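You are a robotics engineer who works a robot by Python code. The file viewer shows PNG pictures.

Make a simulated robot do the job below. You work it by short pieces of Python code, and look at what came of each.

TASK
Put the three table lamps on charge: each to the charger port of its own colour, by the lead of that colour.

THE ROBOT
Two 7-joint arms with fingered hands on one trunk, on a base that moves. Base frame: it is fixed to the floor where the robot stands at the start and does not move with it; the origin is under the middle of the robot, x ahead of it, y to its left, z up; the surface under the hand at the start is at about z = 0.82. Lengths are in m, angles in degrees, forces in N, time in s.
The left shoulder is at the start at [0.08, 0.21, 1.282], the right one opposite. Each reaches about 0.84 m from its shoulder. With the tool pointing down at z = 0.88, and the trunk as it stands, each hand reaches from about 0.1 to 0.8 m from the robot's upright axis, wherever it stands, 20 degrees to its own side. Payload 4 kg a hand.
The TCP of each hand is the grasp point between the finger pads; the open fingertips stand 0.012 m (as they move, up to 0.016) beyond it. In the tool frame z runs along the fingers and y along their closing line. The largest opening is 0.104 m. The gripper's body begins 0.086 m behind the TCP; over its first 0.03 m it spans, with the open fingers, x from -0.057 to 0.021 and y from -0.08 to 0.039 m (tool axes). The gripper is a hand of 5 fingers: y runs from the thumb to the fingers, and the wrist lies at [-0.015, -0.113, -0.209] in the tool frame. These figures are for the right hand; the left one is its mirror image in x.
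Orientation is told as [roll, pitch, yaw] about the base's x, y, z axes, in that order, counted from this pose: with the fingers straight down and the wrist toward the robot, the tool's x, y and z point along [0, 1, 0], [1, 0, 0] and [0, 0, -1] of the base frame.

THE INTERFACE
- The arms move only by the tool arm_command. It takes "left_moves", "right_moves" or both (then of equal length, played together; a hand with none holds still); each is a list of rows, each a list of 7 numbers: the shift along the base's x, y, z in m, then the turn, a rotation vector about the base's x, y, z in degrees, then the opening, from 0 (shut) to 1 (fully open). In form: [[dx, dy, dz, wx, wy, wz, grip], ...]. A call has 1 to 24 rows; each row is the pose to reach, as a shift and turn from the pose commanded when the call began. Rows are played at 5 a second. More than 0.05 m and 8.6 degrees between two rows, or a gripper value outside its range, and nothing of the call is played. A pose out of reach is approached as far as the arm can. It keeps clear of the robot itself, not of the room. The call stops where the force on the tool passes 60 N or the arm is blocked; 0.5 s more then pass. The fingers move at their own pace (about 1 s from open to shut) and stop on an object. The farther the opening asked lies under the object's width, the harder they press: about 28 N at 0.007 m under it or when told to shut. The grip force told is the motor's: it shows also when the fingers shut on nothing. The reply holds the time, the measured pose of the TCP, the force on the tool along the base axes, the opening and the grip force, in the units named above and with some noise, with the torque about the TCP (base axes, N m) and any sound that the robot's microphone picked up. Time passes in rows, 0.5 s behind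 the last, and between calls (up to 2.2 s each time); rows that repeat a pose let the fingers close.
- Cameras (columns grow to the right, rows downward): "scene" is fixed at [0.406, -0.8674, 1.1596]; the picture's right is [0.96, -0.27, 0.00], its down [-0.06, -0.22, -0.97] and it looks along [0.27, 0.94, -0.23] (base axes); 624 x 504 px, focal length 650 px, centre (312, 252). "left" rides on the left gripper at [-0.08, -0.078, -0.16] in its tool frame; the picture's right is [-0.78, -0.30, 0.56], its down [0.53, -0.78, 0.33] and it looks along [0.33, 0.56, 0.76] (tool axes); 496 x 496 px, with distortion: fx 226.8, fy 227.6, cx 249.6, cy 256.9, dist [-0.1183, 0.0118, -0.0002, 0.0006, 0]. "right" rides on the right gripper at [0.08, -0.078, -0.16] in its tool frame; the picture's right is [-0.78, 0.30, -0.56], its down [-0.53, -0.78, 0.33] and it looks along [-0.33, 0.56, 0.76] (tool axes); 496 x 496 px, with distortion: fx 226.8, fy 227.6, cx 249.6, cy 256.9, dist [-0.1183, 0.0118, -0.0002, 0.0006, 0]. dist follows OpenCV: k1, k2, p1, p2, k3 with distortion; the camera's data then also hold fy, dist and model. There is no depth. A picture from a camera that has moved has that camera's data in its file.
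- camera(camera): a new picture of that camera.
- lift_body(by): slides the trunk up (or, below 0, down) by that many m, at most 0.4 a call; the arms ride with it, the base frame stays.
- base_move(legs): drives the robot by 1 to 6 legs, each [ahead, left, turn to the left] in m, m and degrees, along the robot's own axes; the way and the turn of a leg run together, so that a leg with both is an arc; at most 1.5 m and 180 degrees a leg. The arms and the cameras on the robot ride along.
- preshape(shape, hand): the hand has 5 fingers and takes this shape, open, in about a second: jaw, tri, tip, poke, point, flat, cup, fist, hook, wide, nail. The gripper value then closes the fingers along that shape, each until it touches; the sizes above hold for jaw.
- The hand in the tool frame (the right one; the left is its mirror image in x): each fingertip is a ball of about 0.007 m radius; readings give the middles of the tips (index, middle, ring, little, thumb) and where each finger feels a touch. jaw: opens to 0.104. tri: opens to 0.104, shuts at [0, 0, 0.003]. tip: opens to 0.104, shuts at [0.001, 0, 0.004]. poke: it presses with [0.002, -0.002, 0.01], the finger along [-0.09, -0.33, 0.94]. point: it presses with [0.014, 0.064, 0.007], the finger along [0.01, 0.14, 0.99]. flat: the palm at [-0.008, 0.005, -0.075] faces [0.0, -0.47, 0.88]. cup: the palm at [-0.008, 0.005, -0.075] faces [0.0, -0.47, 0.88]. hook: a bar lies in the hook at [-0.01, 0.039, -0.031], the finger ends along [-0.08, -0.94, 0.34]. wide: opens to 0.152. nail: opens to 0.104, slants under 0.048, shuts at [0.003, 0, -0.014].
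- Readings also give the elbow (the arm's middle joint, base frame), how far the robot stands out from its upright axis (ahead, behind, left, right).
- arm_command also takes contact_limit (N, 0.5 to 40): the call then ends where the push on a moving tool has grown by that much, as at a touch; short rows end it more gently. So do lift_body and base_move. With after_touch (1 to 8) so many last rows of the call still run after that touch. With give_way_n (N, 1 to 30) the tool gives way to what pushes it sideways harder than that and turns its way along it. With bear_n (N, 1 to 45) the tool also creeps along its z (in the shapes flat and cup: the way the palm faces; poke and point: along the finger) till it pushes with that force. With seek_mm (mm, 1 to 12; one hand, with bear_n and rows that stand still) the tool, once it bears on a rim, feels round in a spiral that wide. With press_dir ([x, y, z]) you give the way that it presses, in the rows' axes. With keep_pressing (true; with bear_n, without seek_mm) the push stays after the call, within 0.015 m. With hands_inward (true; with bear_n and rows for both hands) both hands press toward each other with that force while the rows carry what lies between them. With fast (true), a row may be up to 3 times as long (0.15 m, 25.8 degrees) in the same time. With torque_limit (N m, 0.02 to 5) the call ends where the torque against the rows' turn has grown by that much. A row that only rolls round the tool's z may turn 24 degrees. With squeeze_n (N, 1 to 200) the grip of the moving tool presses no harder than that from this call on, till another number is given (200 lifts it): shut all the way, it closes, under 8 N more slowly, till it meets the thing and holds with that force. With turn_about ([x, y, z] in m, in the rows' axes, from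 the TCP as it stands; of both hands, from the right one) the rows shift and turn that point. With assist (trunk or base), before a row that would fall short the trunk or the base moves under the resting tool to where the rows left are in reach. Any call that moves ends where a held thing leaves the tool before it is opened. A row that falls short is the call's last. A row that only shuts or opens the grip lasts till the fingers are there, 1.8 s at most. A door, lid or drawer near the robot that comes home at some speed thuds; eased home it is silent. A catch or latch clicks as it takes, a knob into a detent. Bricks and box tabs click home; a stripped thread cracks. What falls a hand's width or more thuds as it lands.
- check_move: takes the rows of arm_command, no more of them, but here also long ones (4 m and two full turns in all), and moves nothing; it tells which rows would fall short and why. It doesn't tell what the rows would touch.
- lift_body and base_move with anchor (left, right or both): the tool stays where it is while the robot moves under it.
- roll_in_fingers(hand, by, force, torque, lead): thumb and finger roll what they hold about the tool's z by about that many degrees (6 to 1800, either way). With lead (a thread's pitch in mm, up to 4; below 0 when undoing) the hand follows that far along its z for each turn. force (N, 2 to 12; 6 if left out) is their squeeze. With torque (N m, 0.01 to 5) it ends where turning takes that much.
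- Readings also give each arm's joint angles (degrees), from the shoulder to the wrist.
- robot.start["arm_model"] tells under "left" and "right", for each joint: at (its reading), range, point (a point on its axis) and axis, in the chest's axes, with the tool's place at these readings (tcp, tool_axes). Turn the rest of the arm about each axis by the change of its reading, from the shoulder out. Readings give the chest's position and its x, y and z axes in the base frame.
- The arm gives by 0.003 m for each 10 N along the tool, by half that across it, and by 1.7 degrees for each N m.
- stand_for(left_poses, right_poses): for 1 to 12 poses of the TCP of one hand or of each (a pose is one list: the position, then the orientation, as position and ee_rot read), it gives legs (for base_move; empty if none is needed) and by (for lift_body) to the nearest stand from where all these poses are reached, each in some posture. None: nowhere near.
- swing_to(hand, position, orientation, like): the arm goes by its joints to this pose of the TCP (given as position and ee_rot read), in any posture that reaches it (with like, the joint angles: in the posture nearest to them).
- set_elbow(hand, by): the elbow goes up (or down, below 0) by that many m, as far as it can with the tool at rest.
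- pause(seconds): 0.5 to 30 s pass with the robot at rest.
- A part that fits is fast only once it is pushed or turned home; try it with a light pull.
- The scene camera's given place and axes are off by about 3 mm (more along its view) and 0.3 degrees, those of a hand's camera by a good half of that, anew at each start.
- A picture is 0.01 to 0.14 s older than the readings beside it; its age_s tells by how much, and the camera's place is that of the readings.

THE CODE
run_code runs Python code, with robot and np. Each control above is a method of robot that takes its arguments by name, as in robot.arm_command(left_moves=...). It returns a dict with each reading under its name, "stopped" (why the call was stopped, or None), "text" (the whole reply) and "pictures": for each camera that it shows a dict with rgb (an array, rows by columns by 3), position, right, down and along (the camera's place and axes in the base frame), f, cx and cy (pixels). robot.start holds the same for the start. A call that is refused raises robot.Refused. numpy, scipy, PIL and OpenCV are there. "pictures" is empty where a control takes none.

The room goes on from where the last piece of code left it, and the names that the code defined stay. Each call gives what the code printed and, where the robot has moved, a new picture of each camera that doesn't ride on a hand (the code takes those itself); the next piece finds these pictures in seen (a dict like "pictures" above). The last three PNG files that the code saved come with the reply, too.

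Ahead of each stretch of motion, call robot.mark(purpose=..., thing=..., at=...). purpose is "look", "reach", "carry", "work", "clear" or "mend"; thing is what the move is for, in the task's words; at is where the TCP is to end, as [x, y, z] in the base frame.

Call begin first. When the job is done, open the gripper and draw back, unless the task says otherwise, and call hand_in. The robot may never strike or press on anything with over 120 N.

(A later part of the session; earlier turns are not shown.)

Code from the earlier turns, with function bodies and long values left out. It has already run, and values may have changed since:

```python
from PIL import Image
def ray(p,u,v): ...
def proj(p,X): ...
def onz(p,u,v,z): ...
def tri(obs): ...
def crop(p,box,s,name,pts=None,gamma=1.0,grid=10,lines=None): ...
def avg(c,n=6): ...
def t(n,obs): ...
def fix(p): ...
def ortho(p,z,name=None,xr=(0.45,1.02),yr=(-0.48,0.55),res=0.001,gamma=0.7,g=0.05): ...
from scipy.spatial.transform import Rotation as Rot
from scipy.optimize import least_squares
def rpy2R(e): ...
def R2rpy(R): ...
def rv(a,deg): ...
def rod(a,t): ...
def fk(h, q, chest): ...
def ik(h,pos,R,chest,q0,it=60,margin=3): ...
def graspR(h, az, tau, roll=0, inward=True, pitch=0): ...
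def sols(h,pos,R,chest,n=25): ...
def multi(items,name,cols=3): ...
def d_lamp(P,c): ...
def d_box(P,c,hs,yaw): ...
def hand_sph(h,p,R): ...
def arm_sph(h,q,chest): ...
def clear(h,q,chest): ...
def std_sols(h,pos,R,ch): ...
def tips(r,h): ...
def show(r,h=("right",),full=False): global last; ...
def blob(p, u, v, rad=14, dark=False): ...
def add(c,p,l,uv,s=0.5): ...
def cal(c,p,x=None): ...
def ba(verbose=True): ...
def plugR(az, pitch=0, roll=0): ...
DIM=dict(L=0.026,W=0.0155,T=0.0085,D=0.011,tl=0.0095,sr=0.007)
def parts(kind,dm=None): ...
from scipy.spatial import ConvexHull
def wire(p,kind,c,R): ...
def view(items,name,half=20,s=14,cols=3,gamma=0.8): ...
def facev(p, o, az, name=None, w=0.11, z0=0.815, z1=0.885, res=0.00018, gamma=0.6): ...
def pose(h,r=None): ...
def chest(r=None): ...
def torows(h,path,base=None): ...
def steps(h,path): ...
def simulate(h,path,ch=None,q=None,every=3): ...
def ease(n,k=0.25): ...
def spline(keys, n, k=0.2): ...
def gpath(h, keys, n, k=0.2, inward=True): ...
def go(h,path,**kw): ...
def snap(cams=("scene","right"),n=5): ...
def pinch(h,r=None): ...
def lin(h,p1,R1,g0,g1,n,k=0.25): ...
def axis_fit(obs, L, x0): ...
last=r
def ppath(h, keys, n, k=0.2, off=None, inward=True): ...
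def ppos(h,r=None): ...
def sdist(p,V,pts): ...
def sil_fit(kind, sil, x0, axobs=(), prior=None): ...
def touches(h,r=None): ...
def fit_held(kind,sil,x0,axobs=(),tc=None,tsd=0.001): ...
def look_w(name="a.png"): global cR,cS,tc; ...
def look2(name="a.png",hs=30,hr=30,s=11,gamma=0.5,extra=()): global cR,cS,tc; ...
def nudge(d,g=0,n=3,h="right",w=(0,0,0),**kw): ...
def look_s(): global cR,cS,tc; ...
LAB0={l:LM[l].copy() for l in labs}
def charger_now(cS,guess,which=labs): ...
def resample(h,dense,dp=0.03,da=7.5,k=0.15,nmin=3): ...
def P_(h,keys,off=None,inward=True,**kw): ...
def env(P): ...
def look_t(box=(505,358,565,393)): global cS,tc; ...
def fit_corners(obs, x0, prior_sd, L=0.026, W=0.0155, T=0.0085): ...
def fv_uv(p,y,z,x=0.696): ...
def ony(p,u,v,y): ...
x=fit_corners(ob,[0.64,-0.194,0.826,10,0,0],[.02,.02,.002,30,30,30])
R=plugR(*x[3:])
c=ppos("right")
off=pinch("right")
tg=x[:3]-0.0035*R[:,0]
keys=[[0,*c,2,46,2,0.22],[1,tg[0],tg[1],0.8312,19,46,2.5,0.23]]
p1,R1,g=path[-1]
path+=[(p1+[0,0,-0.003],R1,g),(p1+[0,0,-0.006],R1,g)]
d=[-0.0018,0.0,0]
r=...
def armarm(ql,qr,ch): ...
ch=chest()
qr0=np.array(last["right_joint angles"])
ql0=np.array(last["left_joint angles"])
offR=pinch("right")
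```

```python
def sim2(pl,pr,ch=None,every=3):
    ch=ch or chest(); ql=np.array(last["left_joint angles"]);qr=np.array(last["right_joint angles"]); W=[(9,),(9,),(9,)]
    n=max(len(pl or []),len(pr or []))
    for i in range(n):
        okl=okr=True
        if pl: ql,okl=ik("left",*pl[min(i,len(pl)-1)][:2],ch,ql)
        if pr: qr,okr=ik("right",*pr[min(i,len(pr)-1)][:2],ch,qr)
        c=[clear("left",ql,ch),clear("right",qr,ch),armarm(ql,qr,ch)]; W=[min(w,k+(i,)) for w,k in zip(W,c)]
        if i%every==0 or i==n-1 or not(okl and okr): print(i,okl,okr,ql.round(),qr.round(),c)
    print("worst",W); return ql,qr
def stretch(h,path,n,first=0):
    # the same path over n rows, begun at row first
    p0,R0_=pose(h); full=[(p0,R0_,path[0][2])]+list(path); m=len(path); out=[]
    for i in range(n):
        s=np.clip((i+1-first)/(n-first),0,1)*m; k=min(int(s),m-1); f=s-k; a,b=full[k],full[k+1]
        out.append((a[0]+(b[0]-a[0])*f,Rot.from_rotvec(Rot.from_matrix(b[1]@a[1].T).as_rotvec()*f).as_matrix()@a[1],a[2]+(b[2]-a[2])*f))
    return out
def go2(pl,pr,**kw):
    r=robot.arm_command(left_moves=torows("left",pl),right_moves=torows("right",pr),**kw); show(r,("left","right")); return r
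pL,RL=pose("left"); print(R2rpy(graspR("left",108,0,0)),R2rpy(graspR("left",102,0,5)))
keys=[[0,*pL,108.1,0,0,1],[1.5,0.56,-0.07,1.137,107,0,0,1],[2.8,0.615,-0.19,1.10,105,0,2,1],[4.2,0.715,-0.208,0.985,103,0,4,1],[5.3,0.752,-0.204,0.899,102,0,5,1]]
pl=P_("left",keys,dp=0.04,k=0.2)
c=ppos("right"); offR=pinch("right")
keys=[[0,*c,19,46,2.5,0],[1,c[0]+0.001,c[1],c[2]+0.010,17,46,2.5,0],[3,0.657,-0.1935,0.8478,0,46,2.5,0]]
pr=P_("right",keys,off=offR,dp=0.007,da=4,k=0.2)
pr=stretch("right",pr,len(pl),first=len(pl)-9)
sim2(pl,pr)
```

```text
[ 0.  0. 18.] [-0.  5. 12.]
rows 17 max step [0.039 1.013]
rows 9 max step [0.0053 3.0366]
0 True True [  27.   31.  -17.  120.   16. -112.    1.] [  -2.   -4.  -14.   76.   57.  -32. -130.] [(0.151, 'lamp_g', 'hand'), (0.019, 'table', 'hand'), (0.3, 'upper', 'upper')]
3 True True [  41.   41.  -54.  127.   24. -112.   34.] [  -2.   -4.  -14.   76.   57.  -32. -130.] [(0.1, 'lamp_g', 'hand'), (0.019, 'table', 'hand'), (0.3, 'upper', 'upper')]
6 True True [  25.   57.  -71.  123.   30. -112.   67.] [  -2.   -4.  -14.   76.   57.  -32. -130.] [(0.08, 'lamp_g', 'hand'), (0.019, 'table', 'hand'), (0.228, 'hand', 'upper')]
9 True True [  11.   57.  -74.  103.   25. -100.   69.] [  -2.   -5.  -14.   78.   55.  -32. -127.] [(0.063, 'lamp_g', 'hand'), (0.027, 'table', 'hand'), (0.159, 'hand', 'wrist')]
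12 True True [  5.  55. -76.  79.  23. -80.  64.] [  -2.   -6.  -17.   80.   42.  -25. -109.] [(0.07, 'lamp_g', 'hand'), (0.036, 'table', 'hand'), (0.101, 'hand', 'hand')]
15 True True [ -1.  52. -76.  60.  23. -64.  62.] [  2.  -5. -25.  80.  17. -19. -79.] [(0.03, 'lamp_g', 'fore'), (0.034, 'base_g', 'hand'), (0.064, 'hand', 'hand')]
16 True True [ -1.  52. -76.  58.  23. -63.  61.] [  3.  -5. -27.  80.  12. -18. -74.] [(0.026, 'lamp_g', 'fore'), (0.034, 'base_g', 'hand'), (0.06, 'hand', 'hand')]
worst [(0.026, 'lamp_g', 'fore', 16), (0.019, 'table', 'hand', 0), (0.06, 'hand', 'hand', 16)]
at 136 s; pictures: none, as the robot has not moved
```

```python
keys=[[0,*pL,108.1,0,0,1],[1.5,0.57,-0.07,1.135,105,0,-18,1],[2.8,0.625,-0.195,1.09,103,0,-16,1],[4.2,0.715,-0.21,0.98,103,0,-4,1],[5.3,0.752,-0.204,0.899,104,0,5,1]]
pl=P_("left",keys,dp=0.04,k=0.2)
keys=[[0,*c,19,46,2.5,0],[1,c[0]+0.001,c[1],c[2]+0.010,17,46,2.5,0],[3,0.657,-0.1935,0.8478,0,46,2.5,0]]
pr=P_("right",keys,off=offR,dp=0.007,da=4,k=0.2)
pr=stretch("right",pr,len(pl),first=len(pl)-9)
sim2(pl,pr)
print(robot.check_move(left_moves=torows("left",pl),right_moves=torows("right",pr))["text"][:600])
```

```text
rows 18 max step [0.04   4.4481]
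rows 9 max step [0.0053 3.0366]
0 True True [  22.   29.  -10.  121.   13. -111.   -3.] [  -2.   -4.  -14.   76.   57.  -32. -130.] [(0.154, 'lamp_g', 'hand'), (0.019, 'table', 'hand'), (0.299, 'upper', 'hand')]
3 True True [ 16.  16. -16. 133.   4. -99.   3.] [  -2.   -4.  -14.   76.   57.  -32. -130.] [(0.115, 'lamp_g', 'hand'), (0.019, 'table', 'hand'), (0.299, 'upper', 'hand')]
6 True True [ -1.  10. -31. 134. -20. -93.  21.] [  -2.   -4.  -14.   76.   57.  -32. -130.] [(0.091, 'lamp_g', 'hand'), (0.019, 'table', 'hand'), (0.225, 'hand', 'upper')]
9 True True [-13.  18. -38. 115. -25. -91.  39.] [  -2.   -5.  -14.   77.   57.  -33. -130.] [(0.07, 'lamp_g', 'hand'), (0.021, 'table', 'hand'), (0.156, 'hand', 'wrist')]
12 True True [-14.  27. -34.  91. -15. -80.  43.] [  -2.   -6.  -16.   80.   47.  -27. -116.] [(0.063, 'lamp_g', 'hand'), (0.034, 'table', 'hand'), (0.095, 'hand', 'wrist')]
15 True True [-17.  35. -31.  65.  -6. -70.  44.] [  0.  -6. -22.  80.  26. -20. -90.] [(0.058, 'lamp_g', 'fore'), (0.035, 'base_g', 'hand'), (0.067, 'hand', 'hand')]
17 True True [-18.  37. -31.  58.  -3. -67.  43.] [  3.  -5. -27.  80.  12. -18. -74.] [(0.043, 'lamp_g', 'fore'), (0.034, 'base_g', 'hand'), (0.06, 'hand', 'hand')]
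worst [(0.043, 'lamp_g', 'fore', 17), (0.019, 'table', 'hand', 0), (0.06, 'hand', 'hand', 17)]
every row is in reach
left fingertips at the last pose, as now bent (base frame): [[0.808, -0.197, 0.892], [0.805, -0.18, 0.891], [0.802, -0.163, 0.894], [0.797, -0.149, 0.914], [0.693, -0.219, 0.903]]
right fingertips at the last pose, as now bent (base frame): [[0.658, -0.179, 0.846], [0.64, -0.198, 0.879], [0.646, -0.201, 0.895], [0.648, -0.203, 0.908], [0.657, -0.207, 0.846]]
at 136 s; pictures: scene
```

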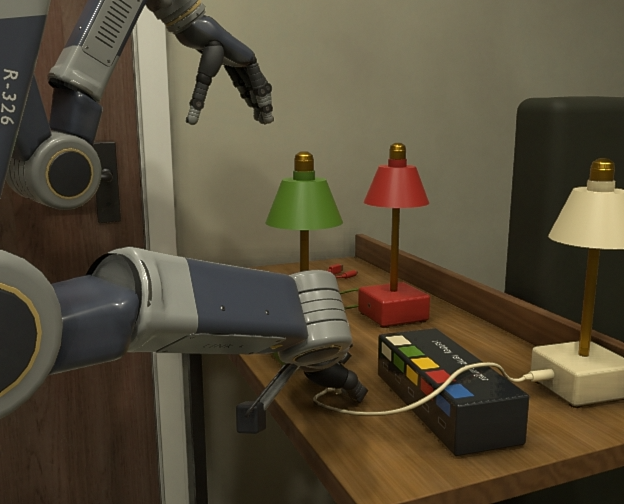

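```python
robot.mark(purpose="reach",thing="charger (left hand, to hold it down) and white flat plug to its port",at=[0.752,-0.204,0.899])
r=robot.preshape(shape="poke",hand="left"); show(r,("left",)); print(r["left_fingertips"])
r=go2(pl,pr)
cS,cR,cL=[cal(c,p) for c,p in zip(("scene","right","left"),snap(("scene","right","left"),10))]
print(tips(r,"right")[[0,4]],tips(r,"left"))
u,v=proj(cS,ppos("right"))[0].round().astype(int)
multi([(cS,(u-25,v-25,u+45,v+25),10,dict(gamma=0.6)),(cR,(225,274,285,334),10,dict(gamma=0.6))],"a.png",2)
Image.fromarray(cL["rgb"]).resize((992,992),Image.BICUBIC).save("l.png")
```

```text
t 137.3 stopped: None
  left pos [0.5596, 0.0759, 1.1322] rot [0.0, 0.1, 18.1] F [0.3, -0.1, 0.8] T [0.0, 0.0, 0.01] w 0.0001 gf 0.0
   q [22.8, 30.4, -9.4, 119.6, 13.7, -112.5, -3.7] elbow [0.3203, -0.0012, 1.076] tips [-0.002, 0.004, 0.0042] [-0.0095, 0.0001, -0.039]
  > right_touch: [[0.0025, 0.008, -0.0105], -, -, -, [0.0025, -0.0091, -0.0123]]
[[-0.002, 0.004, 0.0042], [0.0091, -0.0037, -0.0436], [0.0251, -0.0069, -0.0502], [0.0373, -0.0081, -0.0555], [-0.0095, 0.0001, -0.039]]
t 142.0 stopped: None
  left pos [0.7507, -0.2063, 0.8992] rot [0.0, 4.9, 14.0] F [0.4, -0.1, 0.1] T [-0.01, -0.04, 0.03] w 0.0001 gf 0.0
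   q [-18.1, 36.3, -30.0, 59.1, -4.4, -67.0, 43.6] elbow [0.383, -0.0806, 1.0928] tips [-0.0018, -0.0002, 0.0029] [-0.0063, -0.003, -0.0411]
  right pos [0.6713, -0.1919, 0.8381] rot [-46.0, -3.1, 90.0] F [-0.6, 0.3, -0.3] T [0.02, -0.01, -0.05] w 0.0133 gf 3.2
   q [2.2, -5.1, -25.7, 79.6, 14.2, -17.1, -76.2] elbow [0.3095, -0.5135, 1.0451] tips [0.0042, 0.0125, -0.014] [0.0021, -0.0152, -0.0153]
  > right_touch: [[0.0016, 0.0082, -0.0113], -, -, -, [0.0014, -0.0088, -0.0155]]
  > left joints allow a turn about the tool's z of: [90.0, -60.0]
  > right joints allow a turn about the tool's z of: [150.0, -60.0]
[[ 0.6583 -0.1798  0.8455]
 [ 0.6588 -0.2076  0.8464]] [[ 0.7507 -0.2082  0.8963]
 [ 0.7488 -0.1975  0.9464]
 [ 0.7422 -0.1821  0.9546]
 [ 0.7392 -0.1709  0.9616]
 [ 0.7527 -0.2123  0.9404]]
at 142 s; pictures: scene, a.png, l.png
```

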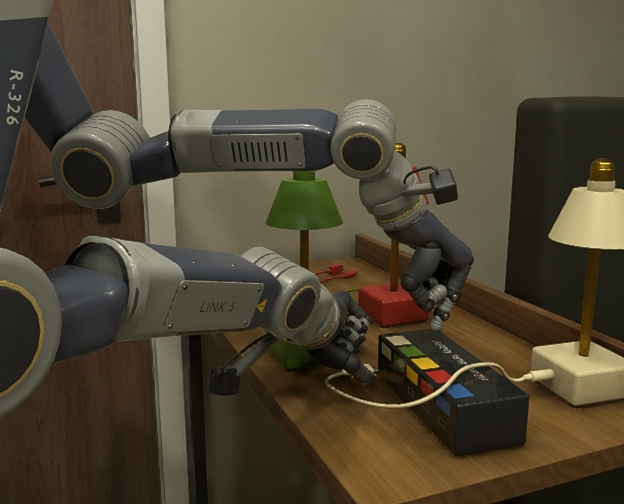

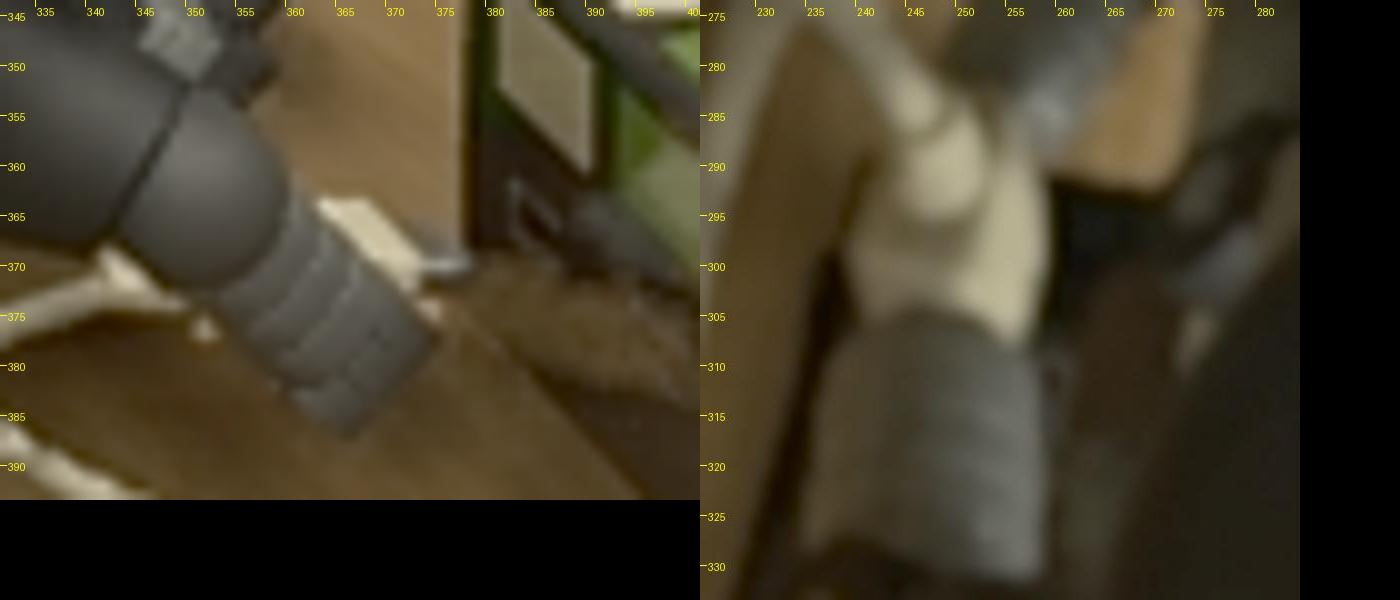

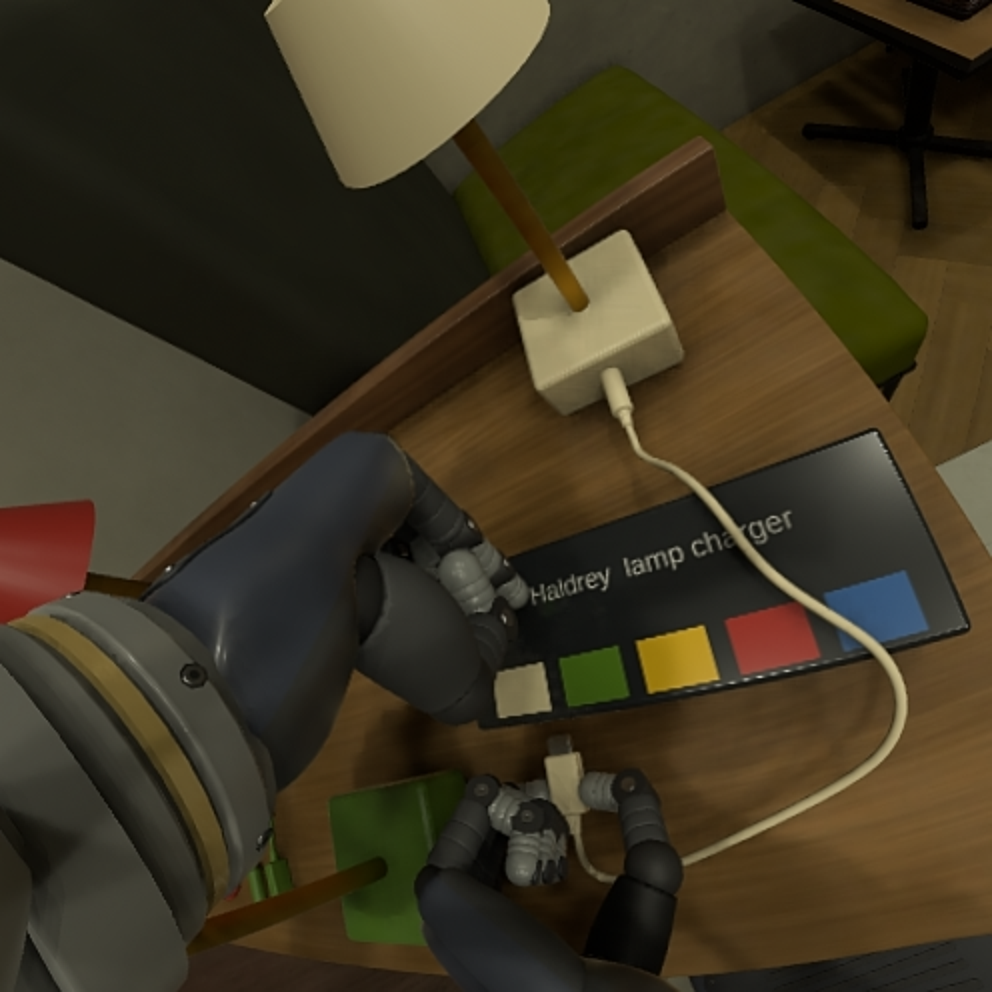

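```python
robot.mark(purpose="work",thing="charger, held down for plugging",at=[0.751,-0.203,0.887])
rows=[[0,0.002,-0.005,0,0,0,1],[0,0.004,-0.01,0,0,0,1]]+[[0,0.004,-0.011,0,0,0,1]]*4
r=robot.arm_command(left_moves=rows,bear_n=17,press_dir=[0,0,-1],keep_pressing=True); show(r,("left","right"))
def snap3(n=10):
    global cS,cR,cL
    cS,cR,cL=[cal(c,p) for c,p in zip(("scene","right","left"),snap(("scene","right","left"),n))]
def look3(c,lines=None,hs=25,s=9,name="a.png",gamma=0.6,new=True):
    if new: snap3()
    L=[]
    for p in (cS,cR,cL):
        u,v=proj(p,c)[0].round().astype(int); L.append((p,(int(u-hs),int(v-hs),int(u+hs),int(v+hs)),s,dict(gamma=gamma,lines=None if lines is None else lines(p))))
    multi(L,name,3)
look3(ppos("right")+[0.012,0,0],hs=28,s=10)
```

```text
t 143.5 stopped: None
  left pos [0.7522, -0.2014, 0.8861] rot [-0.4, 4.1, 14.0] F [0.2, 1.7, 17.7] T [-0.07, 0.0, 0.0] w 0.0001 gf 0.0
   q [-18.0, 36.1, -29.8, 56.3, -4.8, -63.3, 43.9] elbow [0.3817, -0.0809, 1.0907] tips [-0.0029, -0.0046, 0.0014] [-0.0059, -0.0037, -0.0406]
  right pos [0.6698, -0.1906, 0.8386] rot [-46.1, -3.1, 90.1] F [-0.6, -0.4, -0.7] T [0.01, 0.0, 0.03] w 0.0133 gf 3.0
   q [2.2, -5.0, -25.7, 79.4, 14.3, -17.0, -76.2] elbow [0.308, -0.5074, 1.0463] tips [0.0042, 0.0125, -0.014] [0.0021, -0.0152, -0.0153]
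  > left_touch: [[-0.0065, -0.0008, 0.0094], -, -, -, -]
  > right_touch: [[0.0019, 0.008, -0.0108], -, -, -, [0.0021, -0.009, -0.0146]]
  > left joints allow a turn about the tool's z of: [90.0, -60.0]
at 143 s; pictures: scene, a.png
```

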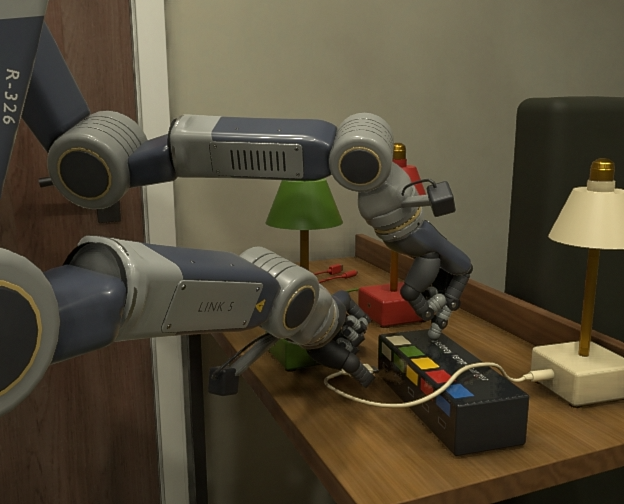

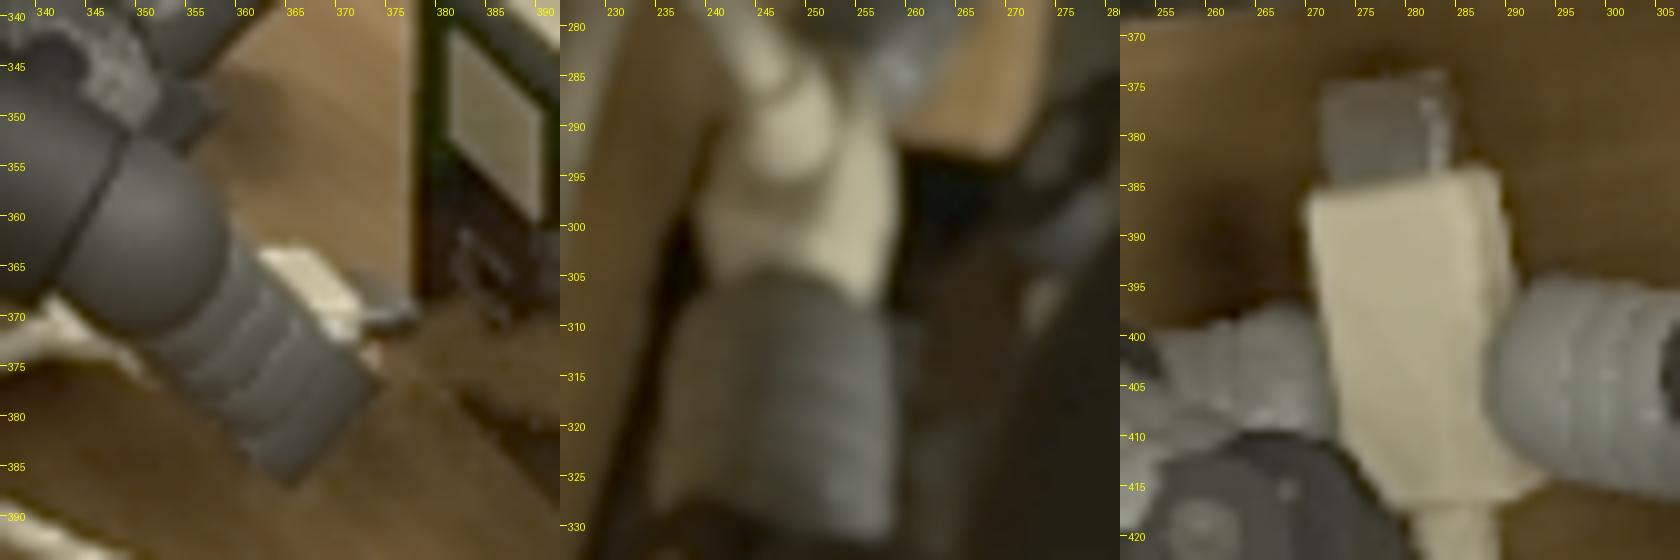

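```python
for l in ("lab_w","lab_g","lab_y","lab_r"):
    g=LAB0[l]+[-0.0425,-0.001,0]
    uL=blob(cL,*proj(cL,g)[0],18); uS=blob(cS,*proj(cS,g)[0],18)
    print(l,g.round(4),onz(cL,*uL,0.877).round(4),onz(cS,*uS,0.877).round(4),tri([(cL,*uL),(cS,*uS)]))
tg=(1+2*9.5/26,12/15.5,4.5/8.5)
TF=lambda sw,sn:(tg[0],sw*tg[1],sn*tg[2])
ob=[(cL,(1,1,1),270.2,386),(cL,(1,-1,1),286.5,383.5),(cL,(1,-1,-1),289.3,383.6),(cL,(-1,-1,1),289.8,416.3),(cL,TF(1,1),271.3,374.7),(cL,TF(-1,1),282.3,373.4),
    (cS,(1,1,1),366.3,363.3),(cS,(1,-1,1),372.3,368.6),(cS,TF(-1,1),378,368.3),(cR,(-1,-1,-1),238.5,298),(cR,(1,-1,1),257,308)]
x=fit_corners(ob,[0.664,-0.193,0.843,0,0,0],[.02,.02,.02,30,30,30])
R=plugR(*x[3:]); print("tips in plug",((tips(last,"right")[[0,4]]-x[:3])@R*1000).round(1),"tip",x[:3]+R[:,0]*0.0225)
DIMF=dict(DIM,L=0.026,tl=0.0095)
def wiref(p,x):
    R=plugR(*x[3:]); out=[]
    for i,V in enumerate(parts("flat",DIMF)):
        uv=proj(p,x[:3]+V@R.T); h=ConvexHull(uv).vertices; out.append(uv[np.r_[h,h[0]]]); n=len(V)//2
        if i==0: out+= [uv[np.r_[0:n,0]],uv[np.r_[n:2*n,n]]]
    return out
look3(ppos("right")+[0.012,0,0],lines=lambda p:wiref(p,x),hs=28,s=10,new=False)
```

```text
lab_w [ 0.7104 -0.1937  0.877 ] [ 0.7104 -0.1955  0.877 ] [ 0.7101 -0.1941  0.877 ] (array([ 0.71  , -0.1954,  0.8773]), [0.5, 0.5])
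lab_g [ 0.7101 -0.2299  0.877 ] [ 0.7109 -0.2296  0.877 ] [ 0.7092 -0.2294  0.877 ] (array([ 0.7102, -0.229 ,  0.8765]), [0.8, 0.8])
lab_y [ 0.71   -0.2656  0.8769] [ 0.7111 -0.2654  0.877 ] [ 0.7104 -0.2658  0.877 ] (array([ 0.7109, -0.2653,  0.8767]), [0.2, 0.2])
lab_r [ 0.7098 -0.3015  0.8768] [ 0.7107 -0.3015  0.877 ] [ 0.7098 -0.3006  0.877 ] (array([ 0.7102, -0.3012,  0.8772]), [0.6, 0.6])
fit [ 0.6636 -0.1894  0.8402 -1.3716  0.3423 -7.909 ] res [-1.1  0.4 -3.6  2.5 -1.7  0.5 -2.3  0.2 -1.   0.8 -1.5  1.4  1.3  2.
 -0.4  0.   1.   0.7 -0.8  1.2 -3.9  6.6 -0.   0.1 -0.1 -0.   0.  -0.1] sd [0.0001 0.0002 0.0003 0.5717 0.8383 1.3911]
tips in plug [[ -7.1   9.8   7.2]
 [ -5.9 -17.8   4.3]] tip [ 0.6861 -0.1899  0.8403]
at 143 s; pictures: a.png
```

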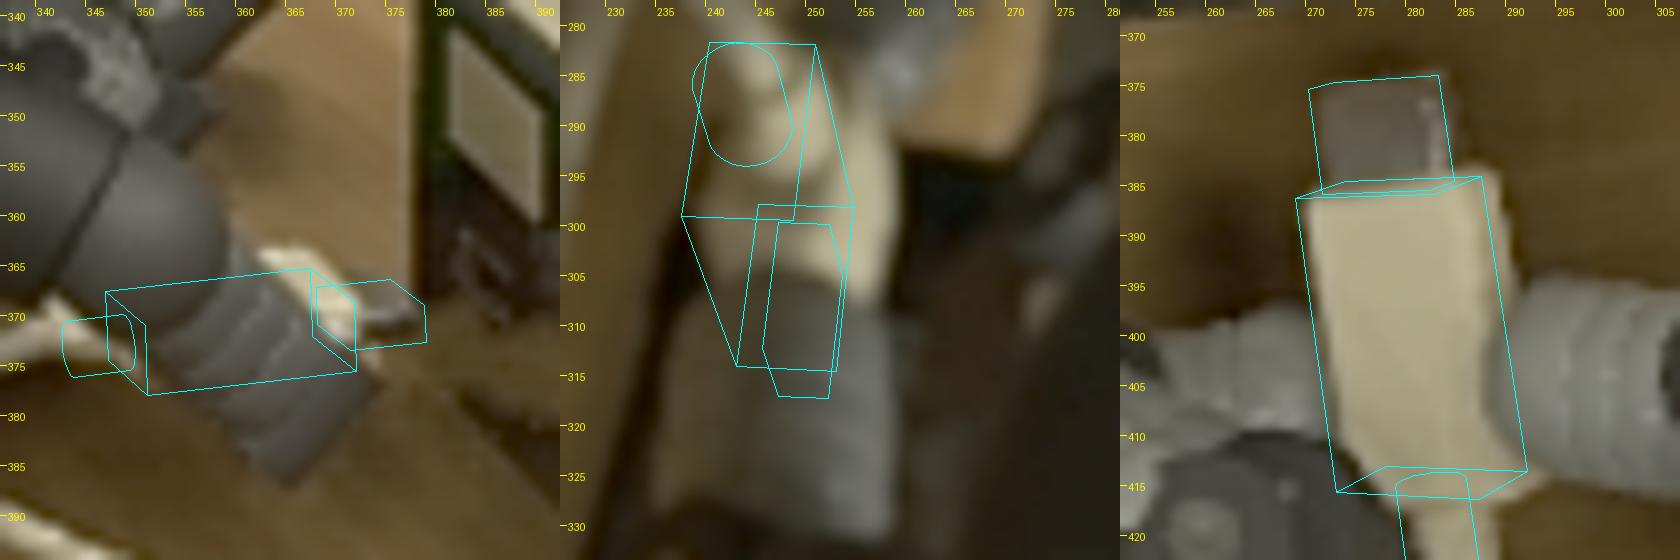

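```python
ob=[(cL,(1,1,1),270.0,386),(cL,(1,-1,-1),289.2,383.4),(cL,(1,-1,1),285.3,383.8),(cL,TF(1,1),271.2,374.7),(cL,TF(-1,-1),284,373.4),(cL,(-1,-1,1),289.5,416.4),(cL,(-1,-1,-1),294,414.6),
    (cS,(1,1,1),366.3,363.2),(cS,(1,-1,1),372.3,368.6),(cS,TF(-1,1),378,368.3),(cR,(-1,-1,-1),238.5,298)]
x=fit_corners(ob,[0.664,-0.193,0.843,0,0,0],[.02,.02,.02,30,30,30])
R=plugR(*x[3:]); print("tips in plug",((tips(last,"right")[[0,4]]-x[:3])@R*1000).round(1),"tip",x[:3]+R[:,0]*0.0225)
look3(ppos("right")+[0.012,0,0],lines=lambda p:wiref(p,x),hs=28,s=10,new=False)
```

```text
fit [ 0.6637 -0.1905  0.8416 -1.7551 -0.399   1.2511] res [-0.4  0.6 -0.9  0.7 -0.5  2.  -0.4  0.8  0.2  0.6 -0.3  0.1 -1.5 -0.8
  2.   0.7  0.3  0.6  1.6  1.1 -0.6  1.7 -0.   0.  -0.  -0.  -0.   0. ] sd [0.0001 0.0002 0.0003 0.6134 0.8895 1.5906]
tips in plug [[ -7.3  11.9   4. ]
 [ -5.9 -15.8   5.6]] tip [ 0.6862 -0.1912  0.8415]
at 143 s; pictures: a.png
```

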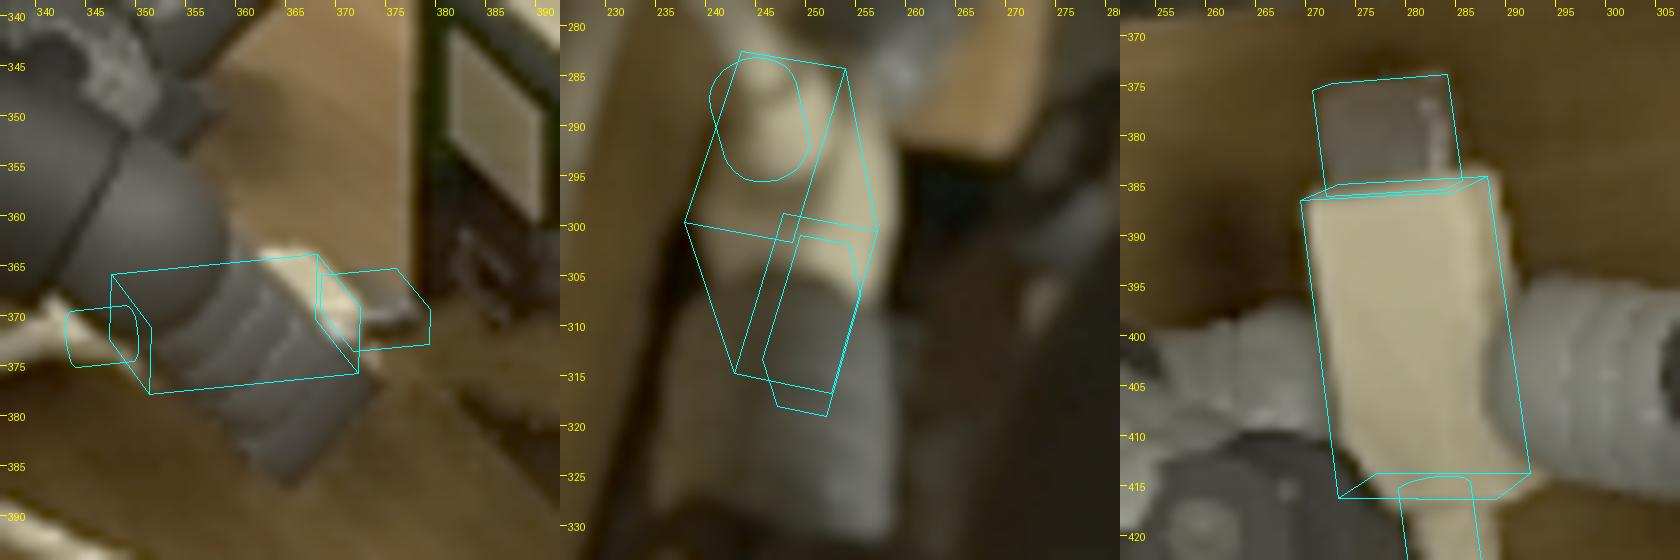

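```python
robot.mark(purpose="work",thing="white lead's flat plug into the white port",at=[0.688,-0.192,0.841])
r=nudge((7,-1.3,2.6),g=0,n=3,w=(0,0,1),contact_limit=2)
PW=np.array([0.6954,-0.1929,0.845])
def portl(p,P,az=0):
    l=np.array([-np.sin(np.radians(az)),np.cos(np.radians(az)),0])
    return [proj(p,[P+l*a*0.0073+[0,0,b*0.0035] for a,b in((1,1),(1,-1),(-1,-1),(-1,1),(1,1))])]
look3(PW-[0.008,0,0],lines=lambda p:portl(p,PW),hs=22,s=13)
```

```text
t 145.2 stopped: None
  right pos [0.6786, -0.1917, 0.8406] rot [-46.1, -3.2, 91.1] F [0.4, -0.2, -0.2] T [0.0, 0.0, 0.04] w 0.0133 gf 3.2
   q [1.2, -4.0, -23.3, 79.2, 21.0, -18.5, -83.3] elbow [0.3123, -0.511, 1.0479] tips [0.0042, 0.0125, -0.014] [0.0021, -0.0152, -0.0153]
  > left_touch: [[-0.0052, 0.001, 0.0103], -, -, -, -]
  > right_touch: [[0.0015, 0.008, -0.011], -, -, -, [0.0022, -0.0092, -0.0149]]
  > right joints allow a turn about the tool's z of: [160.0, -50.0]
at 145 s; pictures: scene, a.png
```

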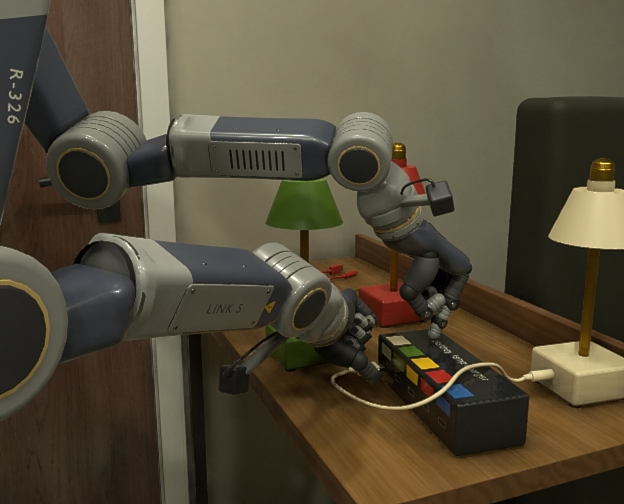

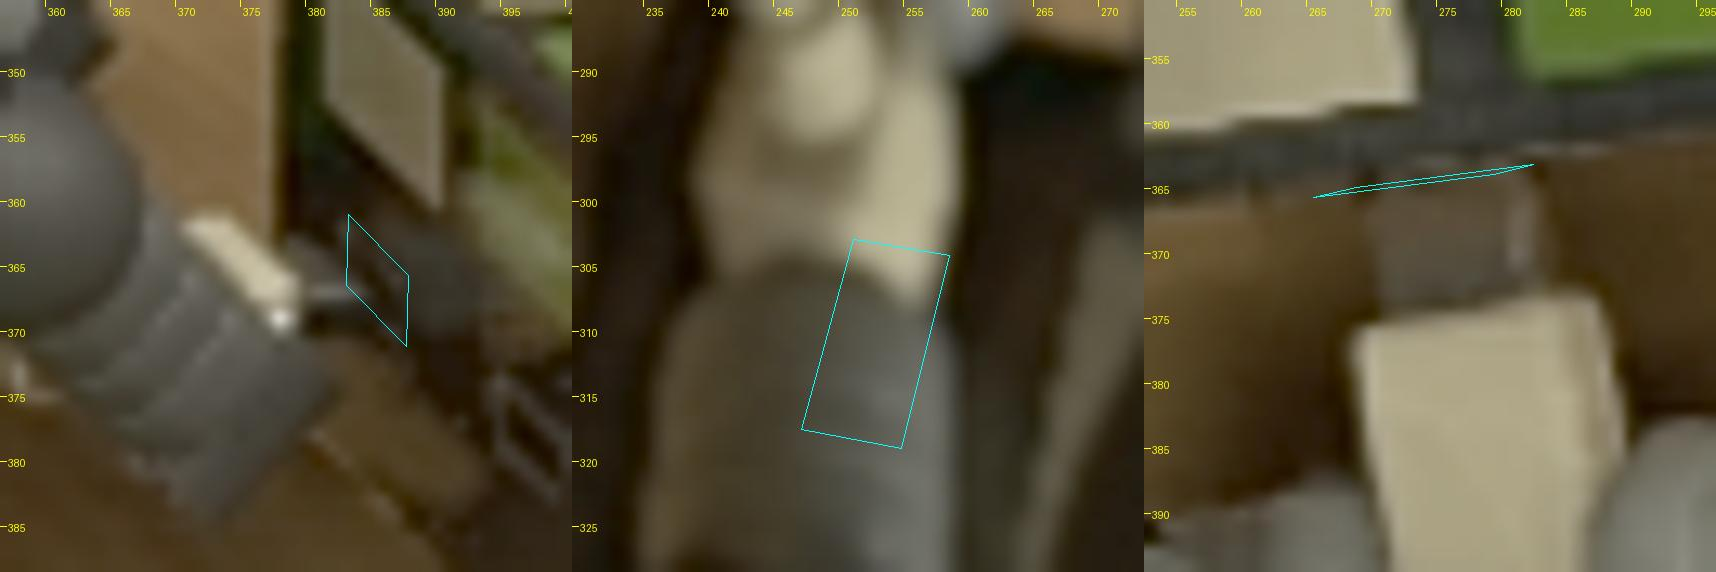

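```python
YP={"w":-0.1929,"g":-0.229,"y":-0.2651,"r":-0.3012,"b":-0.3373}
def reg(p,which="gyr",X=0.7104,dy=-0.0004):
    L=[np.array([X,YP[k]+dy,0.877]) for k in which]; U=[blob(p,*proj(p,l)[0],18) for l in L]
    def res(t):
        q=dict(p);q["position"]=p["position"]+t; return np.r_[(proj(q,L)-U).ravel(),0.3*t/0.0015]
    s=least_squares(res,np.zeros(3),x_scale=0.001); print("reg",(s.x*1000).round(1),"res",s.fun.round(1)); q=dict(p);q["position"]=p["position"]+s.x; return q
cLr=reg(cL); cSr=reg(cS,"wgy")
ob=[(cLr,(1,1,1),268.3,376),(cLr,(1,-1,-1),287.6,373.2),(cLr,TF(1,1),269.4,365.2),(cLr,TF(-1,-1),282.2,363.4),
    (cSr,(1,1,1),373.8,361.3),(cSr,(1,-1,1),379.3,366.3),(cR,(-1,-1,-1),238.5,299)]
x=fit_corners(ob,[0.671,-0.193,0.845,0,0,0],[.02,.02,.02,30,2,2])
R=plugR(*x[3:]); print("tip",x[:3]+R[:,0]*0.0225)
cL,cS=cLr,cSr
look3(PW-[0.008,0,0],lines=lambda p:portl(p,PW)+wiref(p,x),hs=22,s=13,new=False)
```

```text
reg [-1.7  0.4  1.9] res [-0.2 -0.1  0.   0.3  0.1 -0.1 -0.3  0.1  0.4]
reg [ 0.4 -0.1  0.2] res [-0.3 -0.1  0.8  0.1 -0.4  0.   0.1 -0.   0. ]
fit [ 0.671  -0.1941  0.8452  0.6567  1.0212 -0.3327] res [ 0.2  0.4 -0.5 -0.1 -0.1  0.2  0.3 -0.3  0.5  0.2 -0.1  0.1  0.1 -0.
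  0.  -0.   0.   0.   0.2 -0.1] sd [0.0002 0.0002 0.0003 0.7496 1.1011 1.5307]
tip [ 0.6935 -0.1939  0.8456]
at 145 s; pictures: a.png
```

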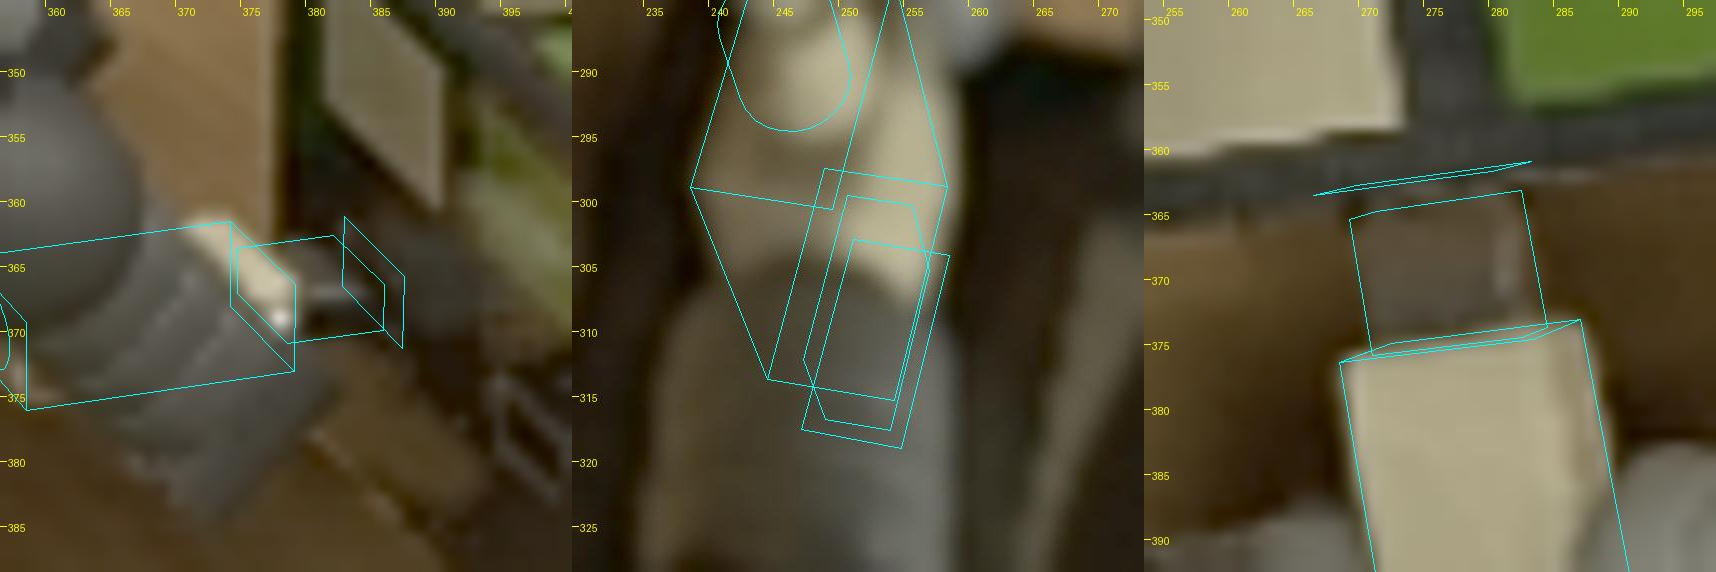

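```python
rows=[[0.0005,0.0008,-0.0003,0,0,0,0]]+[[d/1000,0.0008,-0.0003,0,0,0,0] for d in (2.5,4.5,6.5,8.5)]
r=robot.arm_command(right_moves=rows,contact_limit=2.0); show(r)
look3(PW-[0.008,0,0],hs=22,s=13)
```

```text
t 146.6 stopped: stopped in row 5 (right hand): the force on the tool changed by as much as was asked; the commanded pose now lies on the row's line, as far along as the tool got
  right pos [0.6819, -0.1909, 0.8395] rot [-46.2, -3.1, 91.1] F [-0.1, -0.6, -0.5] T [-0.02, 0.01, 0.04] w 0.0119 gf 3.7
   q [1.1, -3.2, -23.3, 78.6, 21.2, -18.5, -83.2] elbow [0.3198, -0.5091, 1.0449] tips [0.004, 0.013, -0.0133] [0.0021, -0.0152, -0.0153]
  > left_touch: [[-0.0049, 0.0012, 0.0094], -, -, -, -]
  > right_touch: [[0.003, 0.0081, -0.0127], -, -, -, [0.0018, -0.0093, -0.0135]]
  > right joints allow a turn about the tool's z of: [150.0, -50.0]
  > stopped in row 5 (right hand): the force on the tool changed by as much as was asked; the commanded pose now lies on the row's line, as far along as the tool got
at 147 s; pictures: scene, a.png
```

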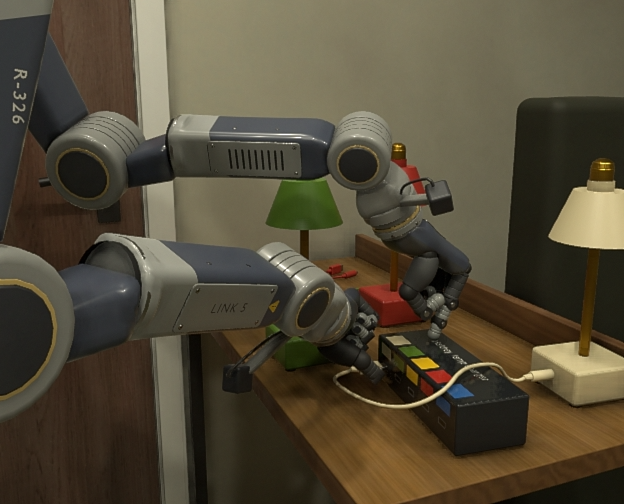

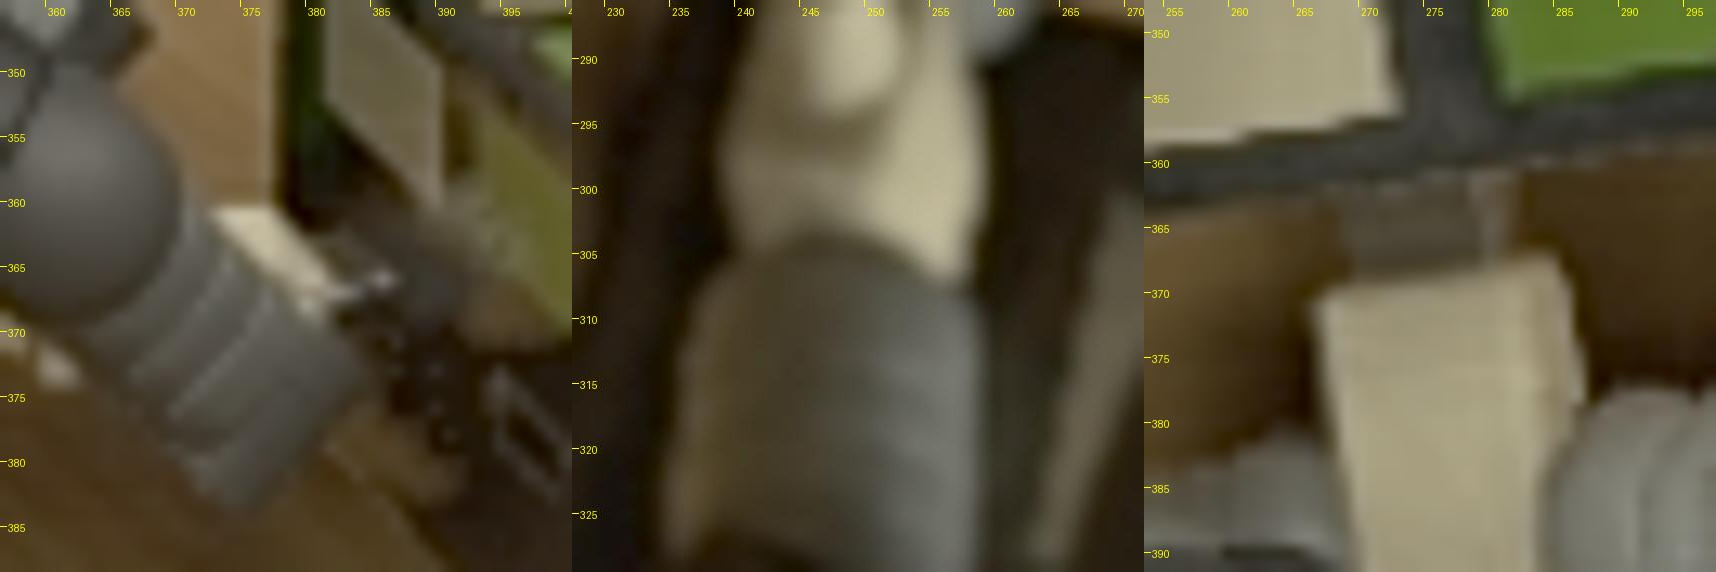

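```python
rows=[[0.002,0,0,0,0,0,0],[0.004,0,0,0,0,0,0]]+[[0.004,0,0,0,0,0,0]]*2
r=robot.arm_command(right_moves=rows); show(r); print([l for l in r["text"].split("\n") if "mean" in l])
look3(PW-[0.008,0,0],hs=22,s=13)
```

```text
t 147.9 stopped: None
  right pos [0.6826, -0.1917, 0.8415] rot [-46.0, -3.1, 91.2] F [-2.6, -1.1, 0.5] T [-0.02, -0.03, 0.0] w 0.0124 gf 7.7
   q [1.1, -2.9, -23.1, 78.4, 21.8, -18.8, -83.7] elbow [0.3219, -0.5076, 1.0432] tips [0.0029, 0.0132, -0.013] [0.0021, -0.0152, -0.0153]
  > left_touch: [[-0.0049, 0.0021, 0.01], -, -, -, -]
  > right_touch: [[0.0008, 0.0083, -0.0114], -, -, -, [0.0009, -0.0093, -0.012]]
  > right joints allow a turn about the tool's z of: [150.0, -50.0]
['left_mean force: [-4.3, -0.55, 16.69]', 'right_mean force: [-2.93, -0.99, 0.18]']
at 148 s; pictures: scene, a.png
```

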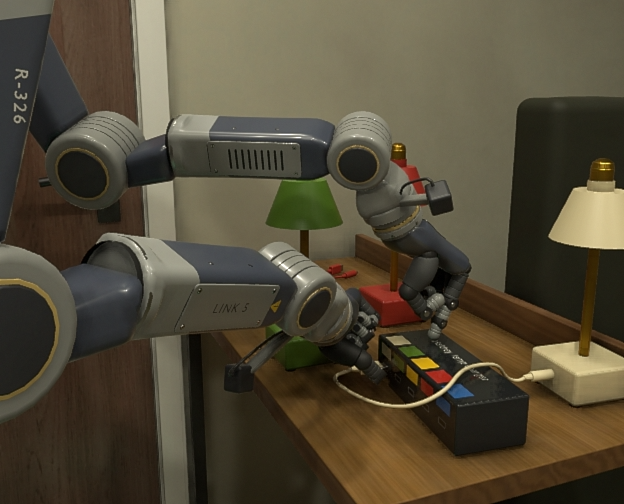

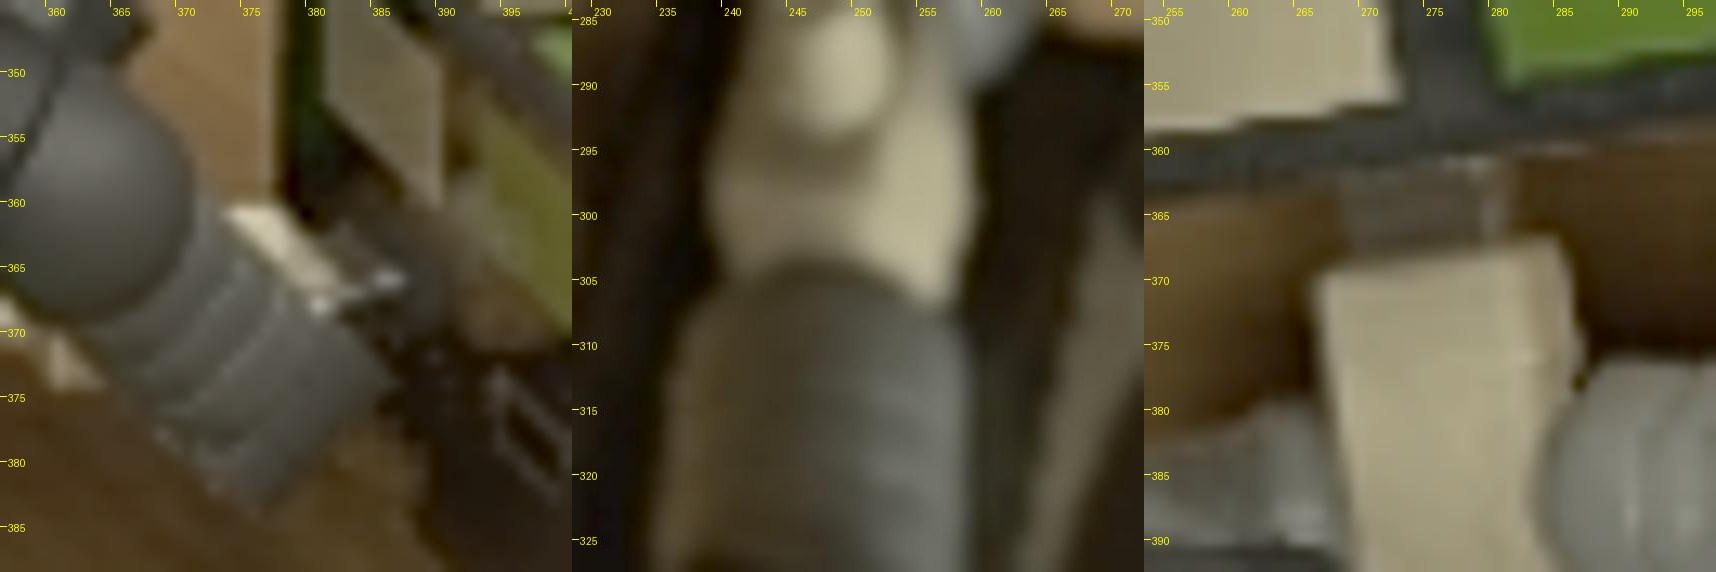

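```python
snap3(16)
cL=reg(cL); cS=reg(cS,"wgy"); print(cL["position"],cR["position"])
multi([(cS,(368,352,398,382),26,dict(gamma=0.55)),(cL,(260,352,292,384),24,dict(gamma=0.55))],"a.png",2)
facev(cR,(0.6954,-0.266),0,"b.png",res=0.00016)
```

```text
reg [-1.1 -0.2 -0.4] res [-0.  -0.2  0.   0.2  0.   0.1 -0.2 -0.  -0.1]
reg [ 0.4 -0.1  0.1] res [-0.3 -0.1  0.8  0.1 -0.5  0.   0.1 -0.   0. ]
[ 0.703  -0.2966  1.0537] [ 0.5144 -0.2731  0.8883]
at 148 s; pictures: a.png, b.png
```

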